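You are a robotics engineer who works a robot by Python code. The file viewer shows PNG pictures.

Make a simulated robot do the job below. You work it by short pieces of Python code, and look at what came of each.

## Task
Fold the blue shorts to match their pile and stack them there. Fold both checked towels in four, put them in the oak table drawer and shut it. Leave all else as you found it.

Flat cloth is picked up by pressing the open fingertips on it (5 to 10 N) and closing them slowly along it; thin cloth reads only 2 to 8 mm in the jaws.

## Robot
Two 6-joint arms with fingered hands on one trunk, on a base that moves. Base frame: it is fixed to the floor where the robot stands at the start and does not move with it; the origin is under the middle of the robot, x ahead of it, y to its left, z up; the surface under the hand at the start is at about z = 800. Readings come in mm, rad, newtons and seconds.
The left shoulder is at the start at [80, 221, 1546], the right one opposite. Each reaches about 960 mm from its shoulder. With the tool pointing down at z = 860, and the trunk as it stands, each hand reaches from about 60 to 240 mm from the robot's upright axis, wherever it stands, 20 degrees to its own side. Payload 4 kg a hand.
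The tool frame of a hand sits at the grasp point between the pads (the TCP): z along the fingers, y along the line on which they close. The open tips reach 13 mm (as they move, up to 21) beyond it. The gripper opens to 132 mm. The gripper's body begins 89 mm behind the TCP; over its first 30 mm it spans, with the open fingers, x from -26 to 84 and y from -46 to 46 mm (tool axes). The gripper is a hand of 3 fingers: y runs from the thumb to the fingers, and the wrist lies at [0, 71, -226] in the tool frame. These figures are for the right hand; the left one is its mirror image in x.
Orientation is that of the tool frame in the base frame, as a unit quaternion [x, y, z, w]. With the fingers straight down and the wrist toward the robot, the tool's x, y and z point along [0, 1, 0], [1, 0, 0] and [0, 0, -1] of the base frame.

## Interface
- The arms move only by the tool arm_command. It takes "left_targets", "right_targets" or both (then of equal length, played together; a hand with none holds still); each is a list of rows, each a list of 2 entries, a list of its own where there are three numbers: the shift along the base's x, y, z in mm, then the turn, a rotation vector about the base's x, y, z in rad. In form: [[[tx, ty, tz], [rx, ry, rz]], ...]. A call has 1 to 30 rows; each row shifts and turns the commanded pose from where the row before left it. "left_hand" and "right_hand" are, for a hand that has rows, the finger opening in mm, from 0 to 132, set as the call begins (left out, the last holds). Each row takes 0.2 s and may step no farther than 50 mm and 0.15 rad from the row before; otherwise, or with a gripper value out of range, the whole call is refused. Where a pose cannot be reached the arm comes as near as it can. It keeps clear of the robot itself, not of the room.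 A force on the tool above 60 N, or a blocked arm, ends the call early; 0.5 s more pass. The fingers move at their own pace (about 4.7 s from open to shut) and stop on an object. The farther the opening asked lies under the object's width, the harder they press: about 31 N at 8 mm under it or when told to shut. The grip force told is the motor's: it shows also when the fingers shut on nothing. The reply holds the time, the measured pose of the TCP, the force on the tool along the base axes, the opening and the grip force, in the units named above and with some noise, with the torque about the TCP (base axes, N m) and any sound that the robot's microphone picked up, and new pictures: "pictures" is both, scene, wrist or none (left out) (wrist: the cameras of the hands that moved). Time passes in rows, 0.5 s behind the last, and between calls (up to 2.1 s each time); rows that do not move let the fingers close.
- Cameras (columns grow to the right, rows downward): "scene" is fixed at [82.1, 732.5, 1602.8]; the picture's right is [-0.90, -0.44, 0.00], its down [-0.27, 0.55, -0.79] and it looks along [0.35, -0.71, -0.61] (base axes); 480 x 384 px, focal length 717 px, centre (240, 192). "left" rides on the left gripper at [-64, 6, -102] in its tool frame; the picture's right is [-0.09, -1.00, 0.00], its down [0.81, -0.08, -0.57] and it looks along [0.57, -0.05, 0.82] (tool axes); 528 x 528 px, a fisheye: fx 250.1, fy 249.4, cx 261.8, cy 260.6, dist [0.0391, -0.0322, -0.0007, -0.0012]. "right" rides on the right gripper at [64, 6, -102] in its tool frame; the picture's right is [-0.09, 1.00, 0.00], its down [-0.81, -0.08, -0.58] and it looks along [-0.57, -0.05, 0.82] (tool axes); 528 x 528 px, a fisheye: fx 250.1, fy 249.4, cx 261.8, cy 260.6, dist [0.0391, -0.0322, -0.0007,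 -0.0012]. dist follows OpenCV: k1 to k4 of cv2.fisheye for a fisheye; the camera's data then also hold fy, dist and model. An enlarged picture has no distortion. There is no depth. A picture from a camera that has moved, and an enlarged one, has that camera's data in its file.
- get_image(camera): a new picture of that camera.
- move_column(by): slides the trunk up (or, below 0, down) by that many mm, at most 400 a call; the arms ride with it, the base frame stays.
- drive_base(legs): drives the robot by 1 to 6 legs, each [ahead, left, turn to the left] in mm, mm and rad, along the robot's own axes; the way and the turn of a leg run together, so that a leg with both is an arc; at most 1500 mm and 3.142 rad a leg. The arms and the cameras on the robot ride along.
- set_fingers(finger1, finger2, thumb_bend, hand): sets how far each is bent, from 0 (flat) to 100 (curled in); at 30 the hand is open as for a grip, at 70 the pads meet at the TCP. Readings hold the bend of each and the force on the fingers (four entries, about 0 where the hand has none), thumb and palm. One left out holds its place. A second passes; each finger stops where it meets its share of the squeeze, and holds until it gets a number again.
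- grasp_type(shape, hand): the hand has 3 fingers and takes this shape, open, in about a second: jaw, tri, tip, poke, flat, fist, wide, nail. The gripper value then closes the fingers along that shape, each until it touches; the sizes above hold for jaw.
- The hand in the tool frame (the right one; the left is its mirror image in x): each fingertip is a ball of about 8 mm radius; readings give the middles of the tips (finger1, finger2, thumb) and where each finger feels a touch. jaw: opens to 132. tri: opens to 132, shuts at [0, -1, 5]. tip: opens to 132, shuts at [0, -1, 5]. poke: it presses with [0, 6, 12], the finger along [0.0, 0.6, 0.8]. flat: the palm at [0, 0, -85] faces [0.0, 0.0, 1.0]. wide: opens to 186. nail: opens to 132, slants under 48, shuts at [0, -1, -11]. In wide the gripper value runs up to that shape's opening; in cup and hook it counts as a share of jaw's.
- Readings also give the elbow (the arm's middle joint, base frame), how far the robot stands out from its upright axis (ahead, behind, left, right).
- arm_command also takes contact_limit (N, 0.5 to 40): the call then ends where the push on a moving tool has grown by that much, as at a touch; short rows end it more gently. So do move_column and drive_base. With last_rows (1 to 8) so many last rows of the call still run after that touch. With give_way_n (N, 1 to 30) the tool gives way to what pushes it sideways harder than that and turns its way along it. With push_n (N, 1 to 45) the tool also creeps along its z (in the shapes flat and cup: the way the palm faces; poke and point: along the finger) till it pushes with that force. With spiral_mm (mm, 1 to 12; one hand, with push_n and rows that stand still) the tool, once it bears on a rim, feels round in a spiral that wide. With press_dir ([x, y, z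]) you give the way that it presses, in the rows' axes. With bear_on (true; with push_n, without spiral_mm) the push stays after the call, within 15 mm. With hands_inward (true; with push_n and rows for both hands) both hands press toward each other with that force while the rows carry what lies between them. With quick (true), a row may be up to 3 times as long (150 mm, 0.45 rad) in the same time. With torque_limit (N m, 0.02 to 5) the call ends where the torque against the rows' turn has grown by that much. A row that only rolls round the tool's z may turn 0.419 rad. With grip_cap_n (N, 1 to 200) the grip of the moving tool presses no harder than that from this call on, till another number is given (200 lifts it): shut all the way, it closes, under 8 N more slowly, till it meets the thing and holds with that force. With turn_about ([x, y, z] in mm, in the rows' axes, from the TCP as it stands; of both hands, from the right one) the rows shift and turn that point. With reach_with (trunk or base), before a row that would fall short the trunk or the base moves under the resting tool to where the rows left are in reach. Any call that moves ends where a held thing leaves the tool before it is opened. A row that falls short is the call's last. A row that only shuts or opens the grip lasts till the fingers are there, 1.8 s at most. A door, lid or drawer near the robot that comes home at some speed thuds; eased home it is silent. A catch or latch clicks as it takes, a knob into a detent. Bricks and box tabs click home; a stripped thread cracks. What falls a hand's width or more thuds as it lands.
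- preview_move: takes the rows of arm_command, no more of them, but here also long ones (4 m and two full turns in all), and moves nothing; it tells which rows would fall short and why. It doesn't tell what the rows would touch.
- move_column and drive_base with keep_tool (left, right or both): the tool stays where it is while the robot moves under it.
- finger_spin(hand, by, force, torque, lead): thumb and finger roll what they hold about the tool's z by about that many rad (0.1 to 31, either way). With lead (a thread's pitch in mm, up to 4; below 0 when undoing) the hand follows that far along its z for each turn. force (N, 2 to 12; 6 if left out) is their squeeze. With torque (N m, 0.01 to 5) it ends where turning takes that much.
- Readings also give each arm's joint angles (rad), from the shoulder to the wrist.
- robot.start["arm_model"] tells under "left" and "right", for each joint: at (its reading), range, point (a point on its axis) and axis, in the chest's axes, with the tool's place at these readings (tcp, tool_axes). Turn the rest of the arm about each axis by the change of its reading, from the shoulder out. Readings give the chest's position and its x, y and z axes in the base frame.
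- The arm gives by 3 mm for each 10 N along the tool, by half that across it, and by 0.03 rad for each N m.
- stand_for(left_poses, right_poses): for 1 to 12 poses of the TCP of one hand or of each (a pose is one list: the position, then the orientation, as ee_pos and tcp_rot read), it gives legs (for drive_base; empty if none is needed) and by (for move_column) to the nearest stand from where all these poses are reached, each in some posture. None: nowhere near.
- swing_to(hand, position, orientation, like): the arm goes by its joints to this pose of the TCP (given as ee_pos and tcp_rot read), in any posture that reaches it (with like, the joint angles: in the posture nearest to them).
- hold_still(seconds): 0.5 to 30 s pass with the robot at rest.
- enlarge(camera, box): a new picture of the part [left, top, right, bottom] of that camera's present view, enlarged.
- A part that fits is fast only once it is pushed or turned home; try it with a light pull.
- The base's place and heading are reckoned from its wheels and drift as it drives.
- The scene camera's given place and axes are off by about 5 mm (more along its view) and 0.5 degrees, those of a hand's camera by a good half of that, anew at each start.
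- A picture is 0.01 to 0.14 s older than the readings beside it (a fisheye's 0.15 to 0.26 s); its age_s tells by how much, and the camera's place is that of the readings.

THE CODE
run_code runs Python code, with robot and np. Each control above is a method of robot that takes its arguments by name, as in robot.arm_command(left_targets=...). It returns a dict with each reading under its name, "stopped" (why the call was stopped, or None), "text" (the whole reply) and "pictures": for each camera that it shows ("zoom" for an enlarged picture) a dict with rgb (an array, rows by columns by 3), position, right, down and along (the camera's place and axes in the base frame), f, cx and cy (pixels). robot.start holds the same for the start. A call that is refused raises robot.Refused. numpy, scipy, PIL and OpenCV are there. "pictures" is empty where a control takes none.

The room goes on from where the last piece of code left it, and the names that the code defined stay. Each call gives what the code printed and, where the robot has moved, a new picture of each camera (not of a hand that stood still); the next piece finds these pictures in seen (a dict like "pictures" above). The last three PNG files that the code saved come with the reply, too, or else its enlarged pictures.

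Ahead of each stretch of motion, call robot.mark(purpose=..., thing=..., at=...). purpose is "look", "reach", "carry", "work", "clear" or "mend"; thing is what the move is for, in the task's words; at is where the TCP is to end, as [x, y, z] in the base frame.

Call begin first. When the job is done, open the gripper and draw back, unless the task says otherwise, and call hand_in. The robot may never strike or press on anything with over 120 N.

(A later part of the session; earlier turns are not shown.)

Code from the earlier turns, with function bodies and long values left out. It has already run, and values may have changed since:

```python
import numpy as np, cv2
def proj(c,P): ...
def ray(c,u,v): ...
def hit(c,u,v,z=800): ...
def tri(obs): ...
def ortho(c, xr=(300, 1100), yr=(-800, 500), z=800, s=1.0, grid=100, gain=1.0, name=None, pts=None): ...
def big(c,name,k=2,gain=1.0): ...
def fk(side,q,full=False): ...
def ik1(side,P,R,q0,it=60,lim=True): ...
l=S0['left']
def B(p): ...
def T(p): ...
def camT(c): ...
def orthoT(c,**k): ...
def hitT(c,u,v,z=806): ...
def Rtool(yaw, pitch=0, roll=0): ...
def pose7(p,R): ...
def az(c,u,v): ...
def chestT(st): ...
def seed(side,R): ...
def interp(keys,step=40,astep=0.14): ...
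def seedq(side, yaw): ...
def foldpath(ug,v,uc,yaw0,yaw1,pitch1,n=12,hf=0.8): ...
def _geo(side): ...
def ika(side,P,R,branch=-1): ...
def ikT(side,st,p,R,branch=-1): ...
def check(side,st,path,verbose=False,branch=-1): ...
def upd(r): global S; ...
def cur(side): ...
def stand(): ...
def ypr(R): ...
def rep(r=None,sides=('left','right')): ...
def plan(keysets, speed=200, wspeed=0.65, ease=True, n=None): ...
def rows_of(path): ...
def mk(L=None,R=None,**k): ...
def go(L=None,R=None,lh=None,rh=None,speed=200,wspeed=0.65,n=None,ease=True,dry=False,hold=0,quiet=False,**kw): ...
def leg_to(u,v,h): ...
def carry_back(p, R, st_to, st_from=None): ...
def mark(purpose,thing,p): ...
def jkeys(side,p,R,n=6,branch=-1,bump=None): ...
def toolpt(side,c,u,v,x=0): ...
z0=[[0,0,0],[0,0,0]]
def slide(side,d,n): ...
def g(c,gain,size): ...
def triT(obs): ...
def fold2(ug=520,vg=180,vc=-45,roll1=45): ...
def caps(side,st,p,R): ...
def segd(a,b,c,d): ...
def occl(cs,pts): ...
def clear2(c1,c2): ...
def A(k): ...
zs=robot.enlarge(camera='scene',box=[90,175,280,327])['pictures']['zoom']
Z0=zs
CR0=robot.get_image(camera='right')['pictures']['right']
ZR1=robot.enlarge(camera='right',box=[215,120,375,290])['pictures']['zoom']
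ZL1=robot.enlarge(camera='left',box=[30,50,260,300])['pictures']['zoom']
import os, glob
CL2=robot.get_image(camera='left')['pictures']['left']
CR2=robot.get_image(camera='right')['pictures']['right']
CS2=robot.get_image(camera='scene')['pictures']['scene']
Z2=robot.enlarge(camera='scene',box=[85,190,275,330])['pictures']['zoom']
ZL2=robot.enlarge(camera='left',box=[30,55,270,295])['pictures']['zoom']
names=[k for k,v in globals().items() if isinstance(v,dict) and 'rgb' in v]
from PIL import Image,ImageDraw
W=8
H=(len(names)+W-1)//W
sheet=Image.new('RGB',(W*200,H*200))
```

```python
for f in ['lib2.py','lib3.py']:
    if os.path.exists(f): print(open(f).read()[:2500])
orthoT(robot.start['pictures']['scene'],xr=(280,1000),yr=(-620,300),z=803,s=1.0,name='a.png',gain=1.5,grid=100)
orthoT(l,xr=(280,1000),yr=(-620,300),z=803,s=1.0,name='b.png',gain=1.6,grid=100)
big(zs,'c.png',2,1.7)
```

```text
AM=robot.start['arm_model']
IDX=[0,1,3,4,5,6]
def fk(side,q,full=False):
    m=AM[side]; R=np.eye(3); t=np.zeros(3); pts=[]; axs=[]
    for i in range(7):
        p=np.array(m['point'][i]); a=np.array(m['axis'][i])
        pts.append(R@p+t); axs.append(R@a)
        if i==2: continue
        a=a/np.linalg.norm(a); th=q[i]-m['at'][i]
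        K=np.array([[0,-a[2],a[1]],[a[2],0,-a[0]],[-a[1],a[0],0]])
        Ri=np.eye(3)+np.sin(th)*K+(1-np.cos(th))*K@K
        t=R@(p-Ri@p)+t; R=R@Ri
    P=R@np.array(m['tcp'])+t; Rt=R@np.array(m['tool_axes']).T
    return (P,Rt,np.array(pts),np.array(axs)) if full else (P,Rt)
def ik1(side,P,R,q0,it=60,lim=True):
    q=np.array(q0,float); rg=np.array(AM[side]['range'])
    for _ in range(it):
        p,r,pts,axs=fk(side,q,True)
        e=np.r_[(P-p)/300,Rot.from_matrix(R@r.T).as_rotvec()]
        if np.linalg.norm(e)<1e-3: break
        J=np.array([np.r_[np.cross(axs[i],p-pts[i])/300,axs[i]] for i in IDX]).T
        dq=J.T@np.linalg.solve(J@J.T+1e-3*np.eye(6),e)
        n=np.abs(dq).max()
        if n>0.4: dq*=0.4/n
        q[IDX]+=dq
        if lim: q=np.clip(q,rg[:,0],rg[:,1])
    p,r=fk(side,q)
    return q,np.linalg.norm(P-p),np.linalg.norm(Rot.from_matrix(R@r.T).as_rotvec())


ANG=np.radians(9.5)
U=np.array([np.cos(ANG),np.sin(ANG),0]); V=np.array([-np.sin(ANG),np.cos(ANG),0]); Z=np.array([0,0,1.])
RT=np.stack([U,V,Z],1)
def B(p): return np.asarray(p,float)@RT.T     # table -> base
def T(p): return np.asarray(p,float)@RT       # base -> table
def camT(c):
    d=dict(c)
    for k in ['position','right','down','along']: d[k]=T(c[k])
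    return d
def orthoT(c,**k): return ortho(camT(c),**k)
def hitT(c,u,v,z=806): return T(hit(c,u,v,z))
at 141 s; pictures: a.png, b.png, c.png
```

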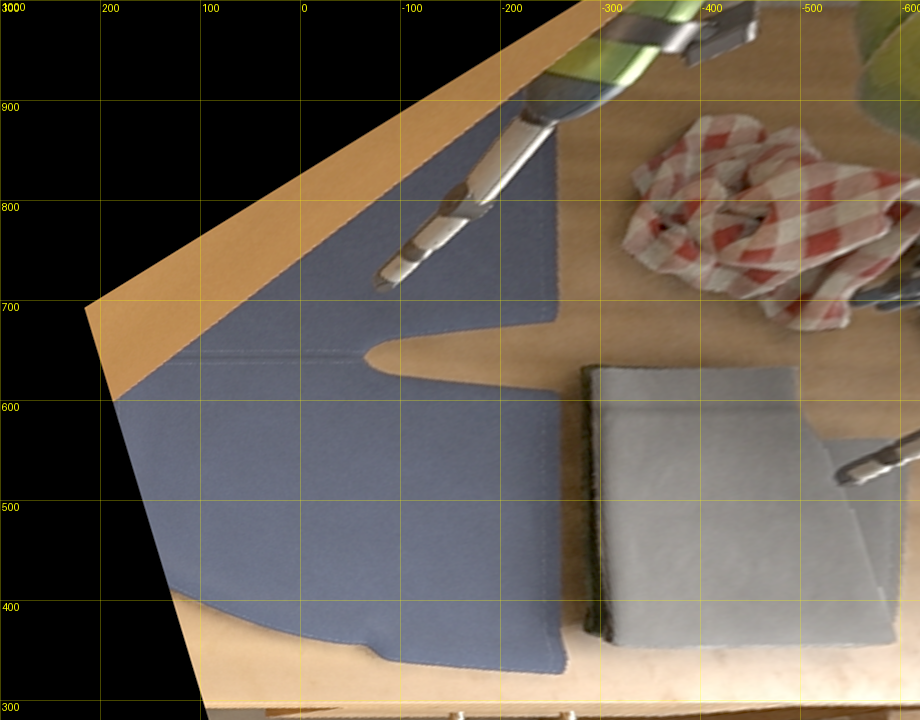

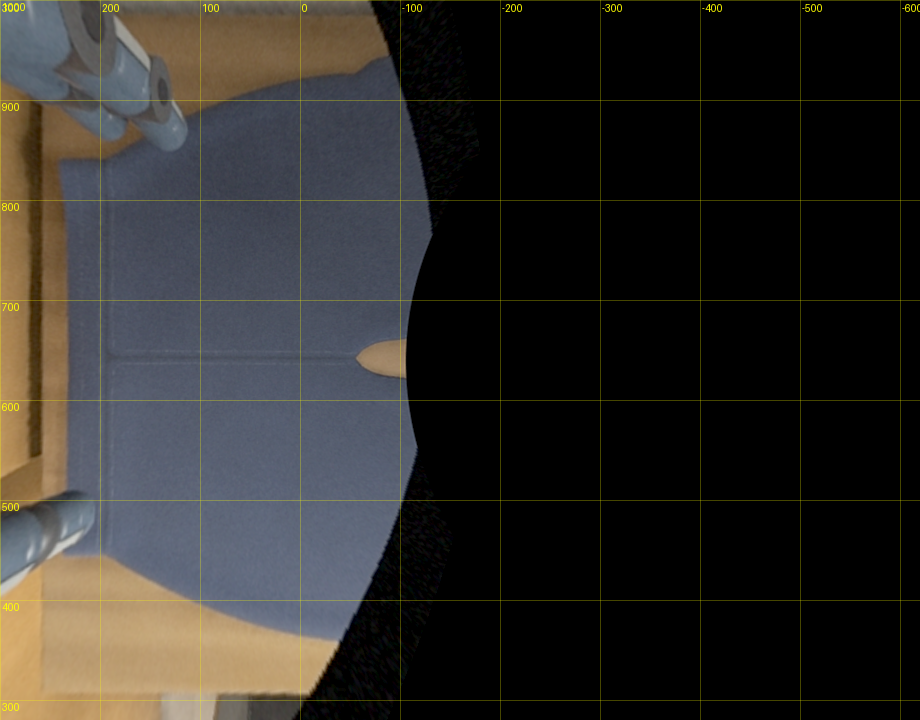

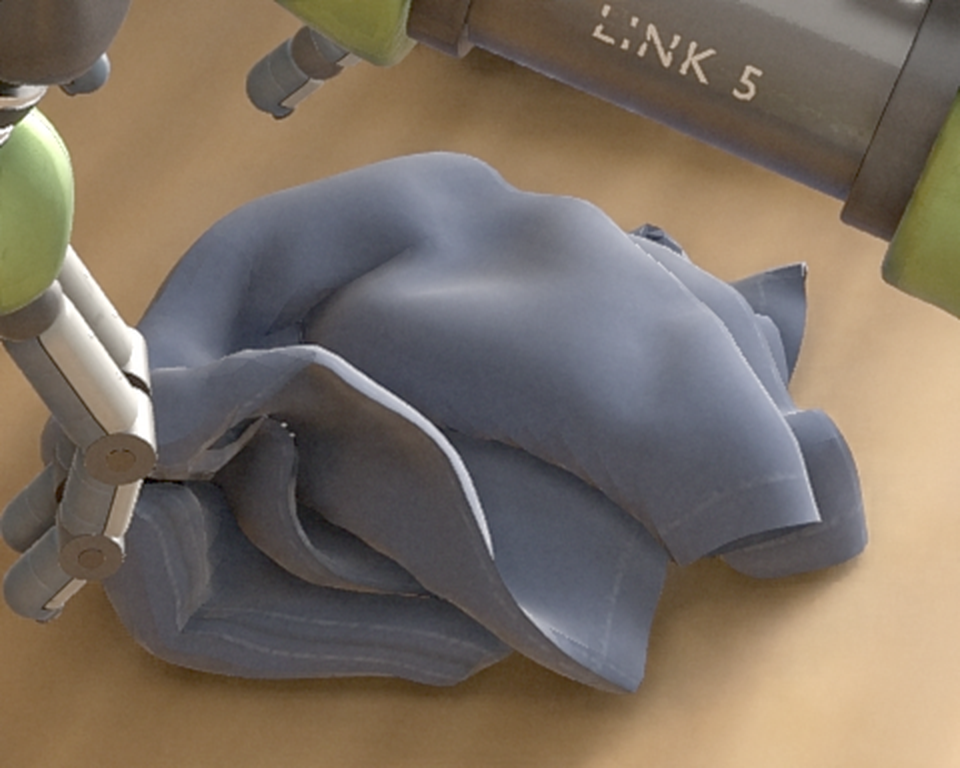

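```python
print('apex',triT([(Z0,270/2,415/2),(CR0,275/2,155/2)]), triT([(Z0,150/2,370/2),(CR0,400/2,70/2)]))
print('cam',T(CR0['position']),T(CR2['position']),T(CL2['position']))
print('edge mid',[triT([(Z0,440/2,430/2),(CR0,x/2,y/2)]) for x,y in ((130,155),(160,162),(200,168))])
st=stand()
for (pl,RL),(pr,RR) in [(((570,10,925),Rtool(-95,0,-25)),((555,-170,885),Rtool(180,0))),(((578,-15,862),Rtool(-95,0,-25)),((560,-165,822),Rtool(180,0)))]:
    print(check('left',st,A([(pl,RL)]),True)); print(check('right',st,A([(pr,RR)]),True)); print('clear',clear2(caps('left',st,pl,RL),caps('right',st,pr,RR)))
pp=go(L=[((570,10,925),Rtool(-95,0,-25))],R=[((555,-170,885),Rtool(180,0))],dry=True)
```

```text
apex (array([564.2,  -9.9, 872.2]), array([5.6, 5.6])) (array([590.9,  10.9, 899.1]), array([5.1, 5.1]))
cam [ 576.22034407  -22.30975308 1022.8       ] [ 457.87711819 -235.70406156 1031.4       ] [ 457.37541524   76.35849354 1041.9       ]
edge mid [(array([516.6, -10.1, 876.9]), array([0.6, 0.6])), (array([521.7, -14.7, 869.9]), array([3.5, 3.5])), (array([528.7, -19.7, 861.8]), array([8., 8.]))]
[570.  10. 925.] [-0.14  0.25  1.54 -0.27 -1.76 -1.57] D 568 e 0.1 el [ 225.   87. 1121.] wr [ 564.   42. 1159.]
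D 568..568 margin 0.24 (j5@0) jump 0.00 elz 1121 elu 224..224 elv 87..87
[ 555. -170.  885.] [-0.4   0.1   1.59 -0.3  -1.06 -2.68] D 557 e 0.7 el [ 168. -306. 1106.] wr [ 484. -171. 1110.]
D 556..556 margin 0.33 (j6@0) jump 0.00 elz 1105 elu 168..168 elv -306..-306
clear 103.2615398946221
[578. -15. 862.] [-0.19  0.28  1.31 -0.27 -1.59 -1.47] D 615 e 0.2 el [ 235.   79. 1125.] wr [ 572.   17. 1096.]
D 614..614 margin 0.42 (j5@0) jump 0.00 elz 1125 elu 234..234 elv 79..79
[ 560. -165.  822.] [-0.41  0.14  1.37 -0.34 -0.88 -2.6 ] D 604 e 0.8 el [ 179. -301. 1108.] wr [ 489. -166. 1047.]
D 604..604 margin 0.41 (j6@0) jump 0.00 elz 1108 elu 178..178 elv -301..-301
clear 73.67134731316705
plan left 7 rows D 518..568 margin 0.21 (j5@3) jump 0.08 elz 1106 elu 172..224 elv 84..87
plan right 7 rows D 498..556 margin 0.33 (j6@7) jump 0.14 elz 1100 elu 133..168 elv -316..-306
every row is in reach
left fingertips at the last pose, as now bent (base frame): [[551.0, 74.0, 932.0], [575.0, 76.0, 933.0], [559.0, 131.0, 908.0]]
right fingertips at the last pose, as now bent (base frame): [[549.0, -92.0, 880.0], [546.0, -69.0, 880.0], [605.0, -71.0, 881.0]]
at 141 s; pictures: scene
```

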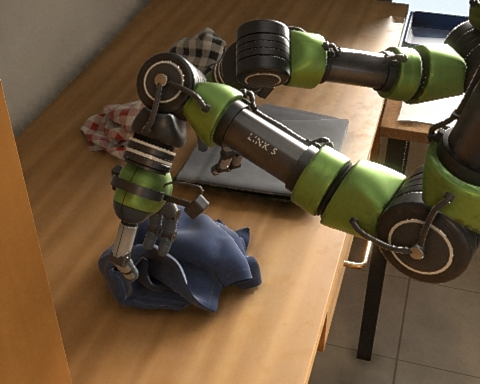

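```python
mark('mend','blue shorts',(555,-170,885))
r=go(L=[((570,5,930),Rtool(-95,0,-22))],R=[((555,-170,888),Rtool(180,0))],lh=66,rh=84,hold=2)
CL3=robot.get_image(camera='left')['pictures']['left']; CR3=robot.get_image(camera='right')['pictures']['right']
Z3=robot.enlarge(camera='scene',box=[85,170,275,322])['pictures']['zoom']
big(CL3,'a.png',2,1.6); big(CR3,'b.png',2,2.0); big(Z3,'c.png',2,1.6)
```

```text
plan left 9 rows D 518..566 margin 0.20 (j5@4) jump 0.07 elz 1106 elu 172..227 elv 82..84
plan right 9 rows D 498..554 margin 0.32 (j6@7) jump 0.14 elz 1100 elu 133..168 elv -316..-306
  | left joints allow a turn about the tool's z of: [1.396, -0.349]
  | right joints allow a turn about the tool's z of: [1.745, -0.175]
left [570.8   5.1 930.1] [-95.6   0.2 -22.1] F [-0.9 -0.1 -0.2] gap 64.9 grip 0.0 ff [0.0, 0.0, 0.0, 0.1, 0.1, 0.0] q [-0.18  0.26  1.56 -0.32 -1.79 -1.55]
right [ 554.8 -170.1  888.2] [179.8   0.1   0.2] F [-0.6 -0.8  0.1] gap 83.3 grip 0.0 ff [0.1, 0.0, 0.0, 0.1, 0.0, 0.0] q [-0.4   0.1   1.61 -0.3  -1.07 -2.67]
stand [  17.6 -115.     0.3 1474.6] t 142.5
at 143 s; pictures: scene, right, left, a.png, b.png, c.png
```

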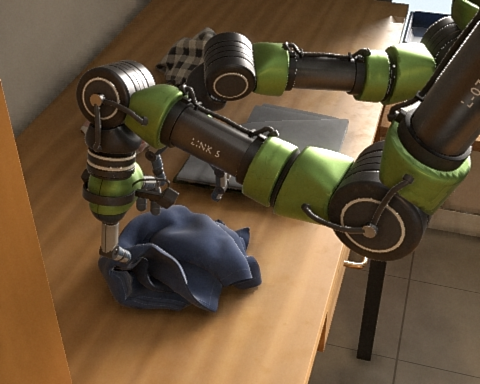

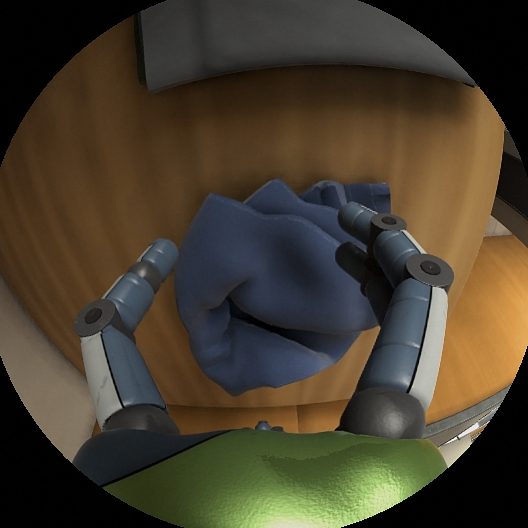

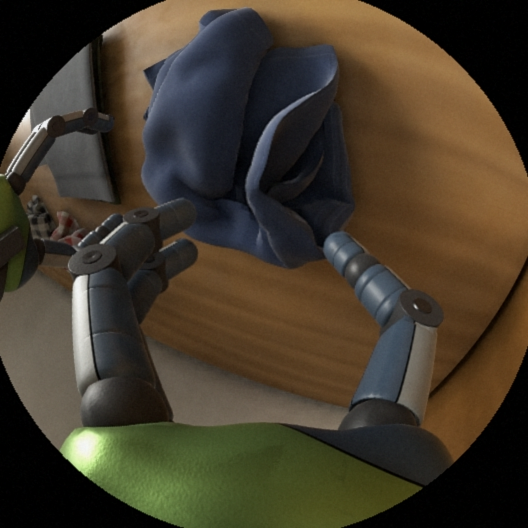

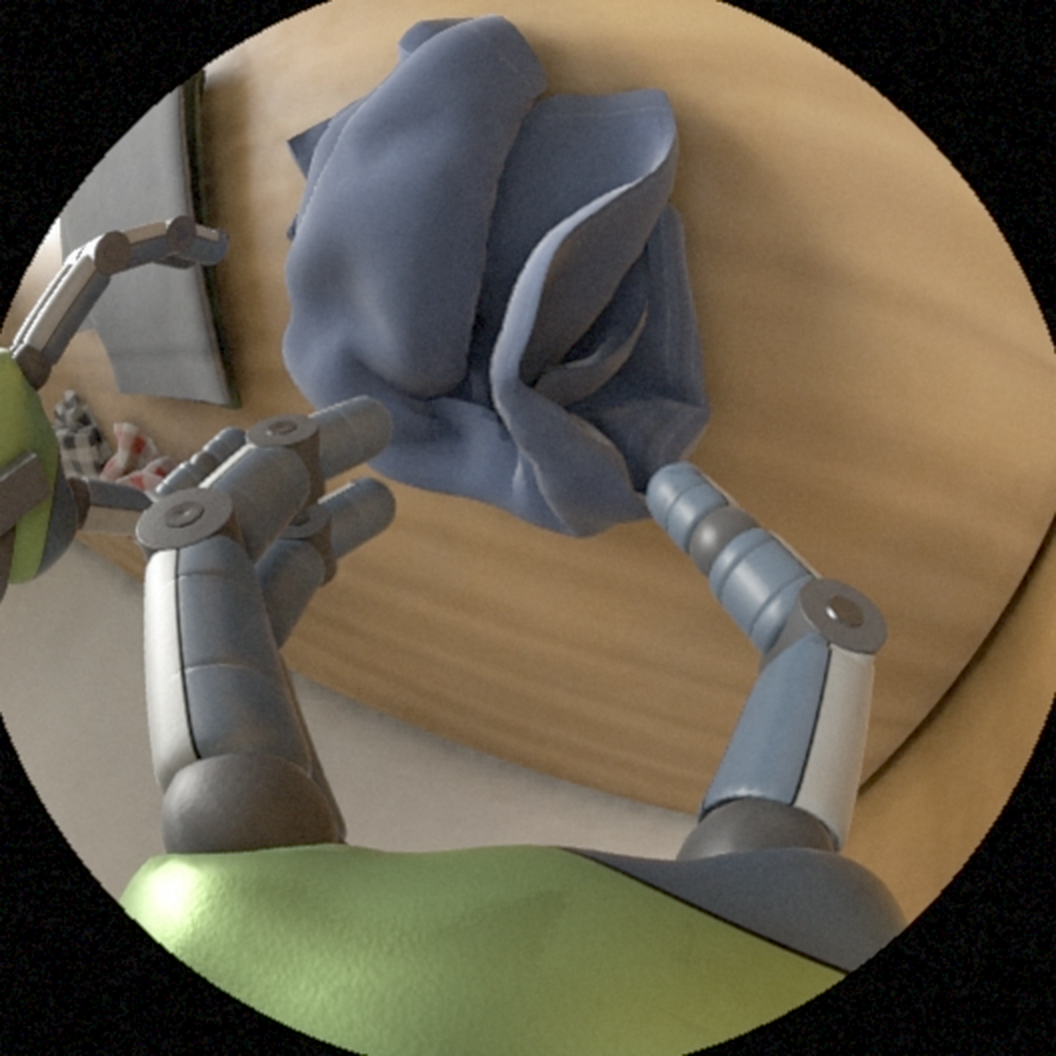

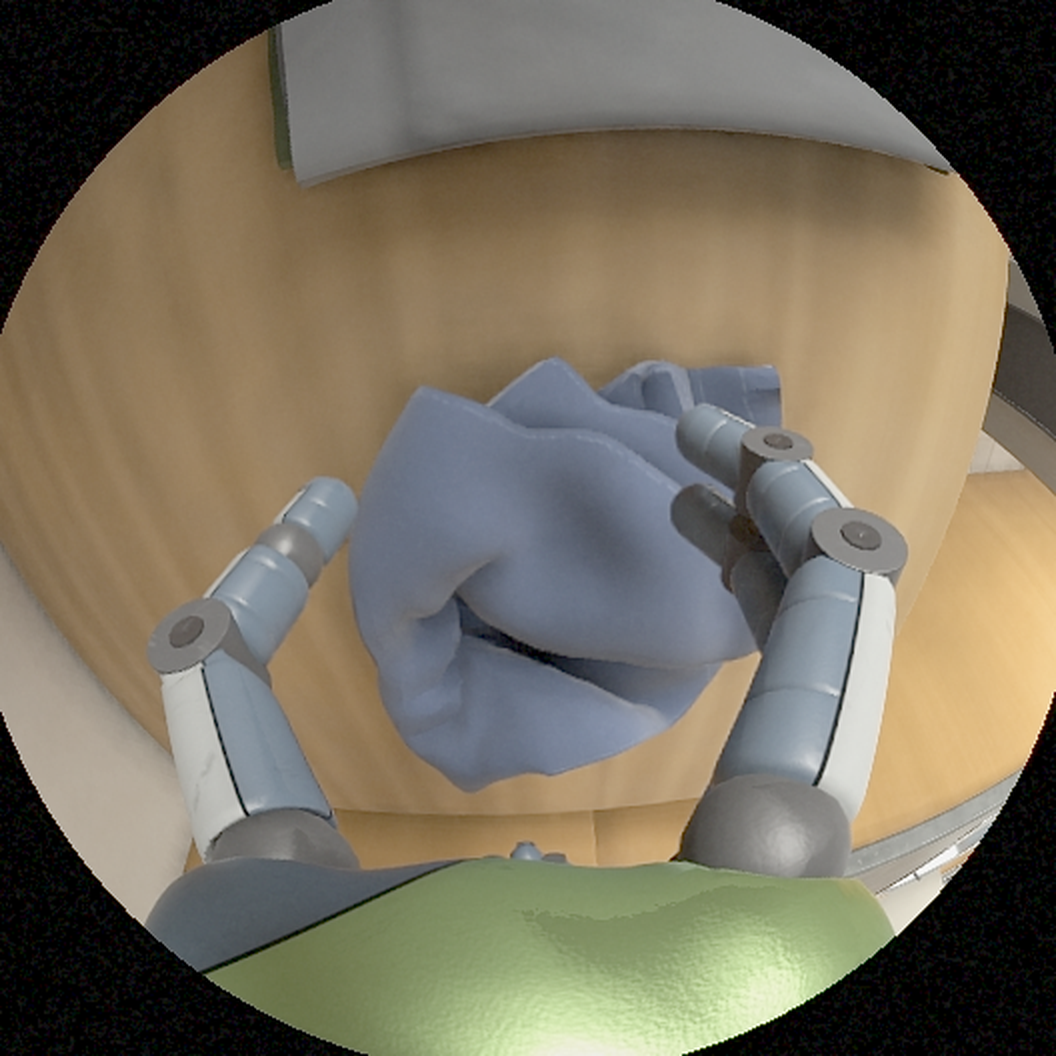

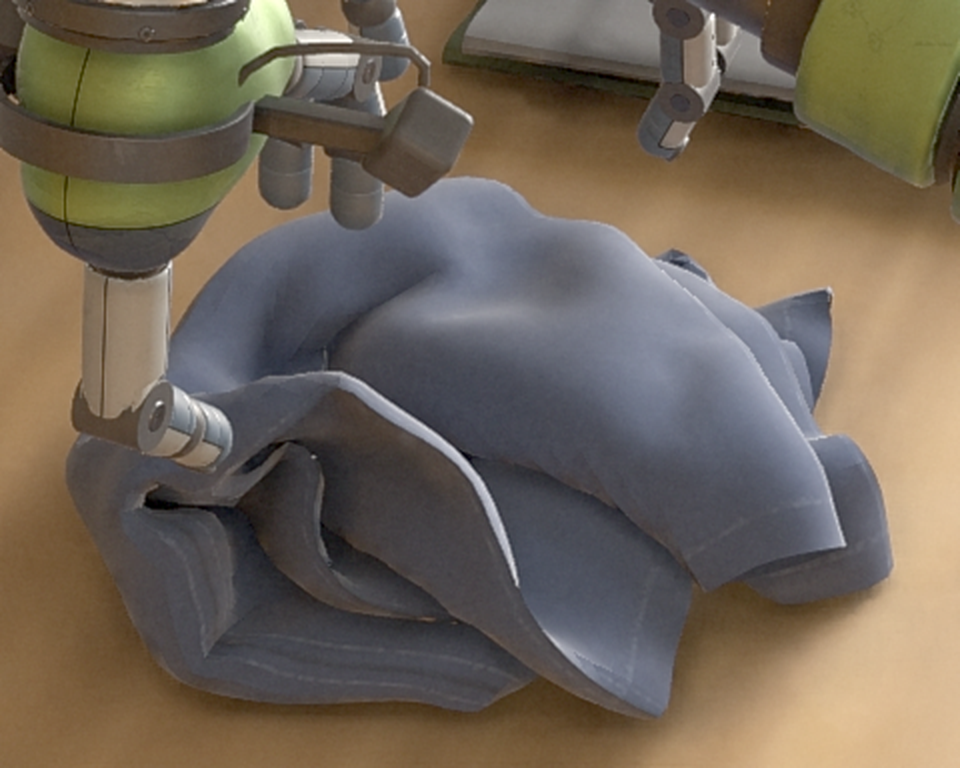

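```python
print('outer',triT([(CR2,467/2,432/2),(CR3,420/2,388/2)]))
print('inner',triT([(CR2,530/2,360/2),(CR3,553/2,358/2)]))
print('outer step',triT([(CR2,575/2,397/2),(CR3,580/2,432/2)]))
print('waist1',triT([(CR2,688/2,257/2),(CR3,778/2,367/2)]), triT([(CR2,688/2,257/2),(CL3,290/2,142/2),(Z3,830/2,290/2)]))
print('peak',triT([(Z3,340/2,372/2),(CL3,510/2,375/2),(CR0,255/2,170/2)]))
print('apex',triT([(Z3,290/2,442/2),(CL3,537/2,385/2)]))
print('far left knuckle',triT([(Z3,70/2,450/2),(CL3,580/2,535/2)]),triT([(CR0,465/2,32/2),(CL3,700/2,420/2)]))
print('notch',triT([(Z3,140/2,500/2),(CL3,635/2,490/2)]))
ZL3=robot.enlarge(camera='left',box=[200,130,370,300])['pictures']['zoom']; big(ZL3,'a.png',2,2.0)
```

```text
outer (array([ 590.7, -179. ,  822.8]), array([1.4, 1.4]))
inner (array([ 543.1, -182.3,  813.2]), array([1.7, 1.7]))
outer step (array([ 535.8, -158.6,  827.1]), array([1.8, 1.8]))
waist1 (array([ 456.9, -175.1,  816.1]), array([0.4, 0.4])) (array([ 454.3, -176. ,  818.2]), array([2.5, 2.9, 2.7]))
peak (array([556.4, -16.7, 891.1]), array([2.2, 3.1, 1.2]))
apex (array([571.3, -15.7, 861.7]), array([3.8, 3.8]))
far left knuckle (array([638.4,   1.4, 854.5]), array([2.5, 2.5])) (array([604.2,  48.5, 805. ]), array([12.3, 12.3]))
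notch (array([603.5,  24.3, 865. ]), array([2.2, 2.2]))
at 143 s; pictures: a.png
```

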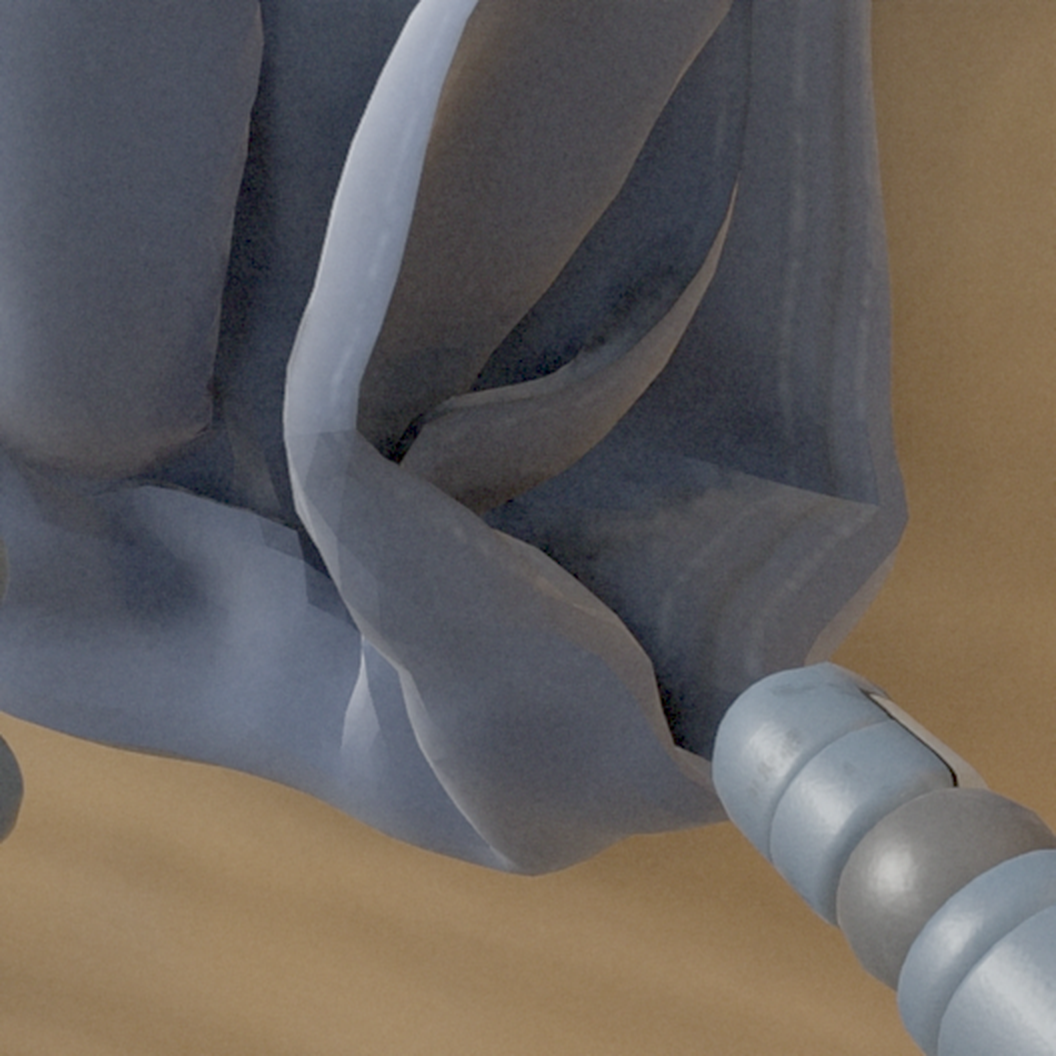

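```python
RLg=Rtool(-76,10,-34)
mark('reach','blue shorts',(572,-162,826))
kl=[((583,26,900),RLg),((591,5,864),RLg)]; kr=[((570,-163,858),Rtool(180,0)),((572,-162,826),Rtool(180,0))]
pp=mk(kl,kr,speed=120)
print([check(s,stand(),p) for s,p in pp.items()], min(clear2(caps('left',stand(),*a),caps('right',stand(),*b)) for a,b in zip(pp['left'],pp['right'])))
r=go(L=kl,R=kr,lh=58,rh=68,speed=120,quiet=True)
CL4=robot.get_image(camera='left')['pictures']['left']; CR4=robot.get_image(camera='right')['pictures']['right']
big(CL4,'a.png',2,1.8); big(CR4,'b.png',2,2.0)
```

```text
['D 566..611 margin 0.22 (j5@1) jump 0.08 elz 1118 elu 218..227 elv 82..101', 'D 553..610 margin 0.33 (j6@0) jump 0.06 elz 1105 elu 167..190 elv -306..-296'] 94.03833672764816
  | left joints allow a turn about the tool's z of: [1.571, -4.363]
  | right joints allow a turn about the tool's z of: [5.76, -0.175]
left [590.7   4.7 864.1] [-72.9  12.2 -34. ] F [-1.8 -0.7  0.1] gap 56.1 grip 0.1 ff [0.0, 0.1, 0.0, 0.0, 0.1, 0.0] q [-0.07  0.25  1.35 -0.08 -1.62 -1.2 ]
right [ 571.5 -161.9  826. ] [-179.8    0.2   -0.1] F [-0.5 -0.2  1.8] gap 67.3 grip 0.1 ff [0.0, 0.0, 0.0, 0.0, 0.0, 0.0] q [-0.41  0.16  1.35 -0.34 -0.88 -2.6 ]
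stand [  17.6 -115.     0.4 1474.7] t 144.5
at 145 s; pictures: scene, right, left, a.png, b.png
```

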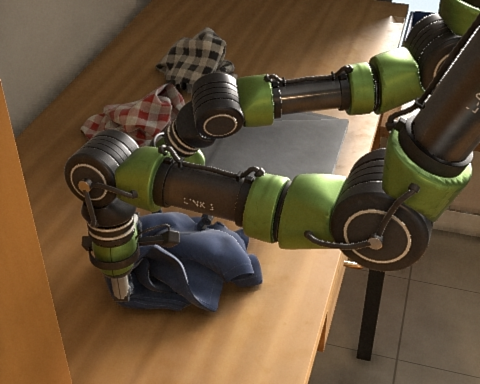

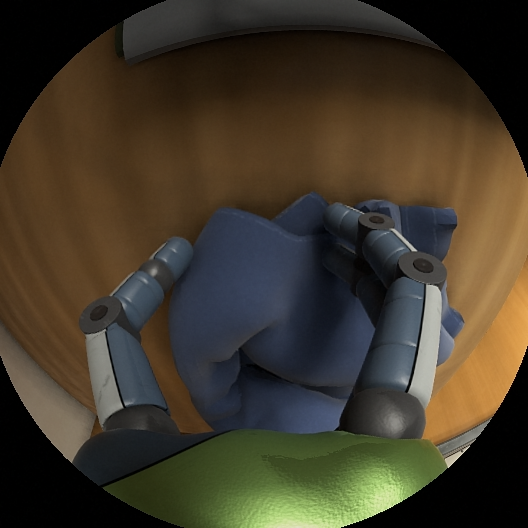

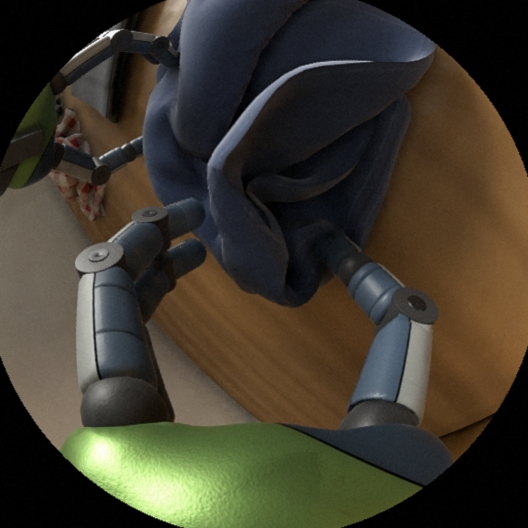

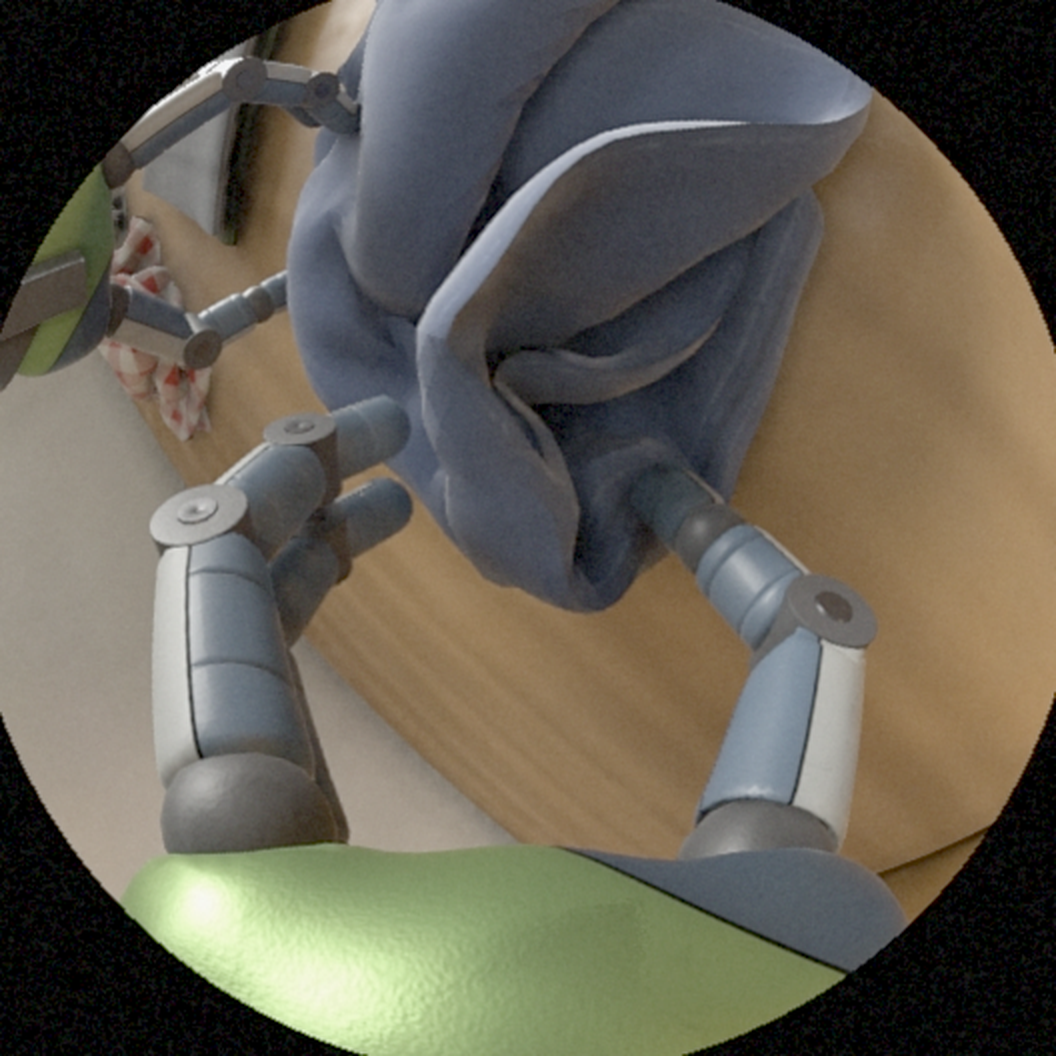

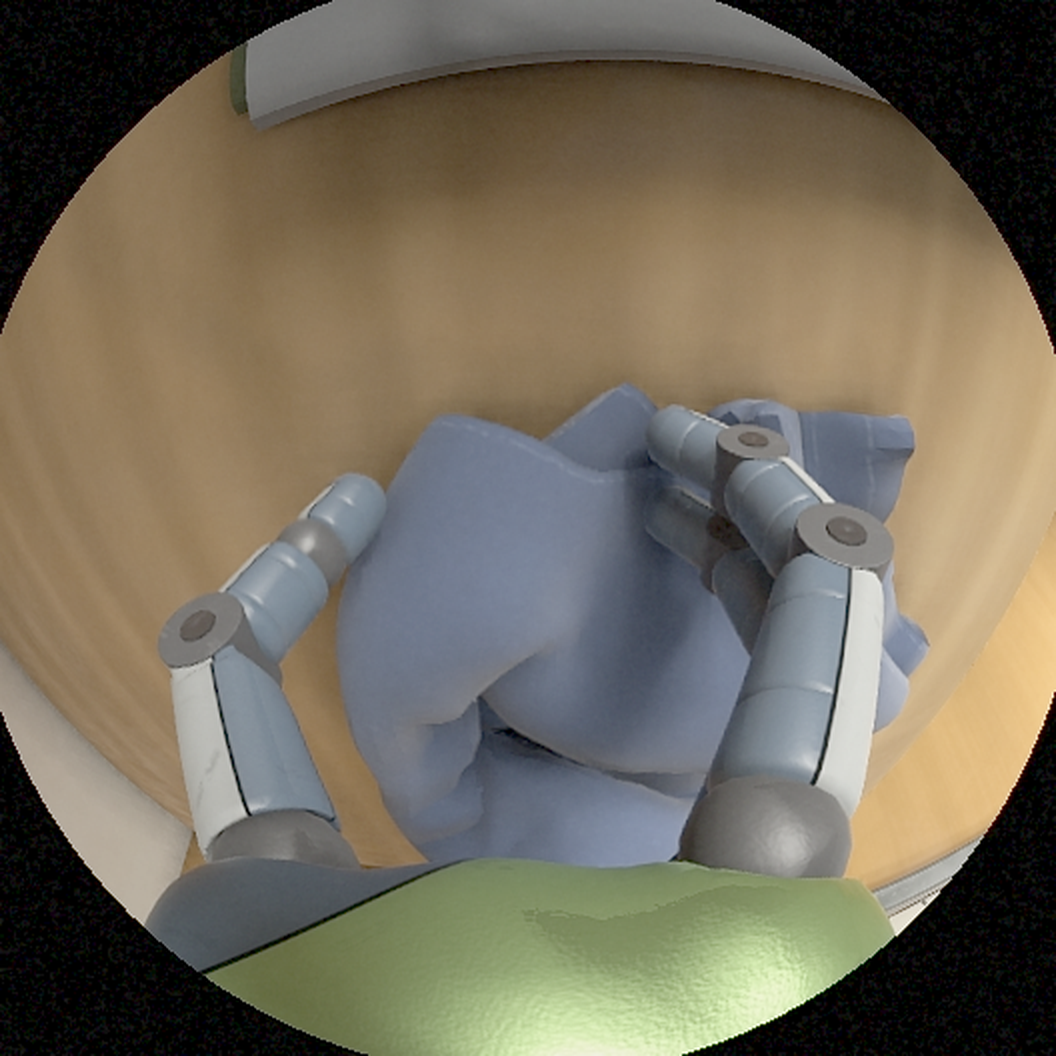

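```python
mark('work','blue shorts',(538,-162,820))
r=go(L=[((592,1,861),None)],lh=0,n=3,hold=4,quiet=True)
r=upd(robot.arm_command(right_targets=[z0]*5,push_n=6)); rep(r,('right',))
r=upd(robot.arm_command(right_targets=slide('right',28,11)+[z0]*3,right_hand=0,push_n=6)); rep(r)
CL4=robot.get_image(camera='left')['pictures']['left']; CR4=robot.get_image(camera='right')['pictures']['right']
big(CL4,'a.png',2,1.8); big(CR4,'b.png',2,2.0)
```

```text
| left joints allow a turn about the tool's z of: [1.571, -4.363]
left [591.6   1.1 861.2] [-72.9  12.2 -34. ] F [-1.3 -0.5 -0.6] gap 2.0 grip 0.0 ff [0.0, 0.0, 0.0, 0.0, 0.0, 0.0] q [-0.08  0.25  1.34 -0.08 -1.61 -1.2 ]
stand [  17.6 -115.     0.3 1474.6] t 147.6
  | right joints allow a turn about the tool's z of: [5.76, -0.175]
right [ 571.6 -161.9  822.3] [-179.8    0.1   -0.1] F [-0.2 -0.3  3.5] gap 67.3 grip 0.1 ff [0.0, 0.1, 0.0, 0.1, 0.0, 0.0] q [-0.41  0.17  1.34 -0.34 -0.87 -2.6 ]
stand [  17.6 -115.     0.3 1474.6] t 149.4
  | right joints allow a turn about the tool's z of: [5.76, -0.175]
left [592.    1.1 861. ] [-72.9  12.2 -34. ] F [-1.1 -0.6 -0.3] gap 0.0 grip 31.3 ff [0.1, 0.1, 0.0, 0.1, 0.0, 0.0] q [-0.08  0.25  1.33 -0.08 -1.61 -1.2 ]
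right [ 543.8 -161.9  820.9] [-179.8    0.1    0.1] F [-1.1 -0.9  5. ] gap 1.4 grip 31.0 ff [0.0, 0.0, 0.0, 0.1, 0.0, 0.0] q [-0.43  0.09  1.42 -0.36 -0.89 -2.57]
stand [  17.6 -115.     0.3 1474.6] t 153.0
at 154 s; pictures: scene, right, left, a.png, b.png
```

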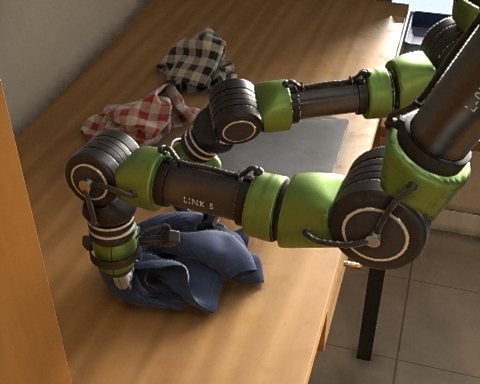

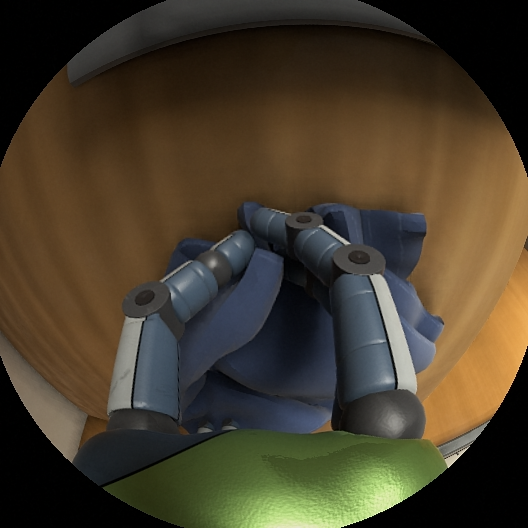

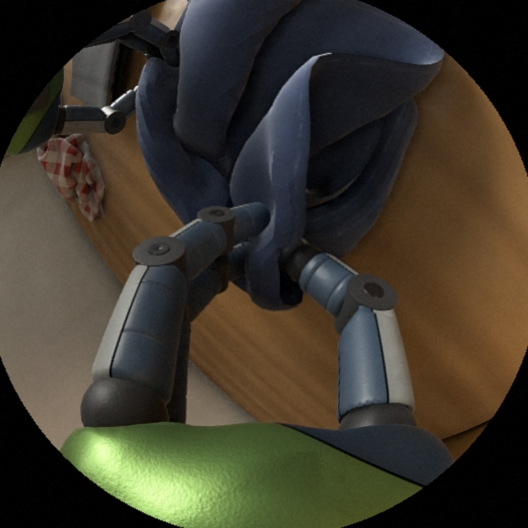

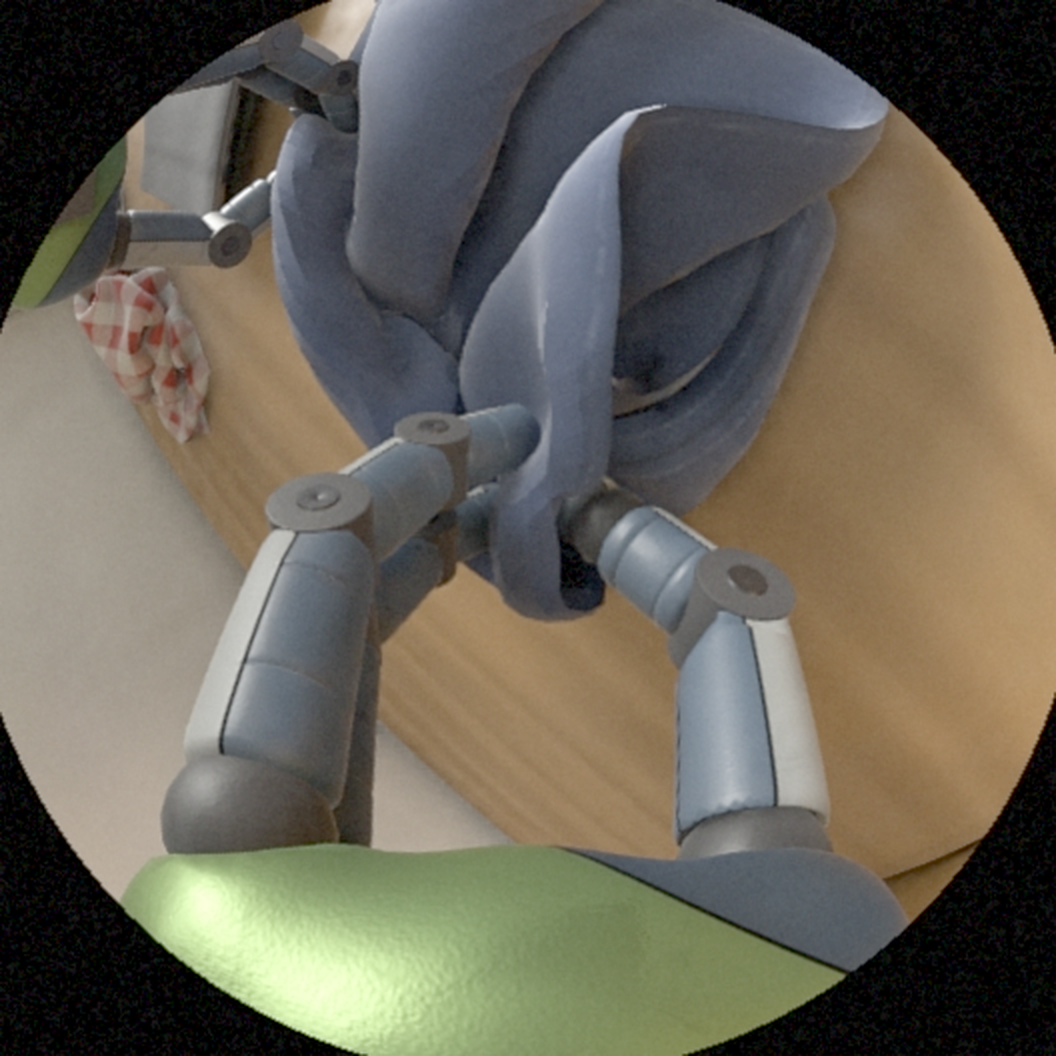

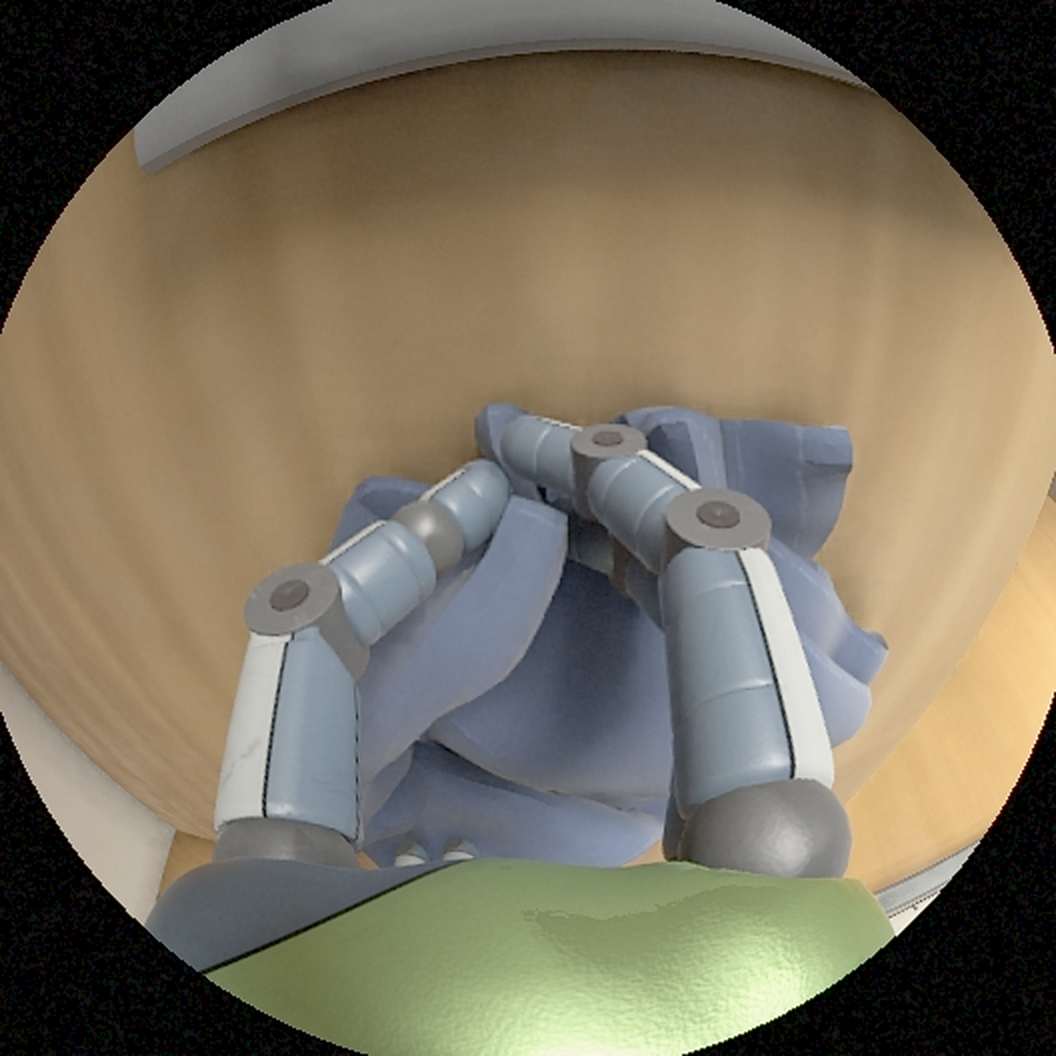

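```python
rep()
ZR4=robot.enlarge(camera='right',box=[150,170,340,360])['pictures']['zoom']; big(ZR4,'a.png',2,2.2)
ZL4=robot.enlarge(camera='left',box=[90,10,230,150])['pictures']['zoom']; big(ZL4,'b.png',2,2.0)
```

```text
left [592.    1.1 861. ] [-72.9  12.2 -34. ] F [-1.1 -0.6 -0.3] gap 0.0 grip 31.3 ff [0.1, 0.1, 0.0, 0.1, 0.0, 0.0] q [-0.08  0.25  1.33 -0.08 -1.61 -1.2 ]
right [ 543.8 -161.9  820.9] [-179.8    0.1    0.1] F [-1.1 -0.9  5. ] gap 1.4 grip 31.0 ff [0.0, 0.0, 0.0, 0.1, 0.0, 0.0] q [-0.43  0.09  1.42 -0.36 -0.89 -2.57]
stand [  17.6 -115.     0.3 1474.6] t 153.0
at 154 s; pictures: a.png, b.png
```

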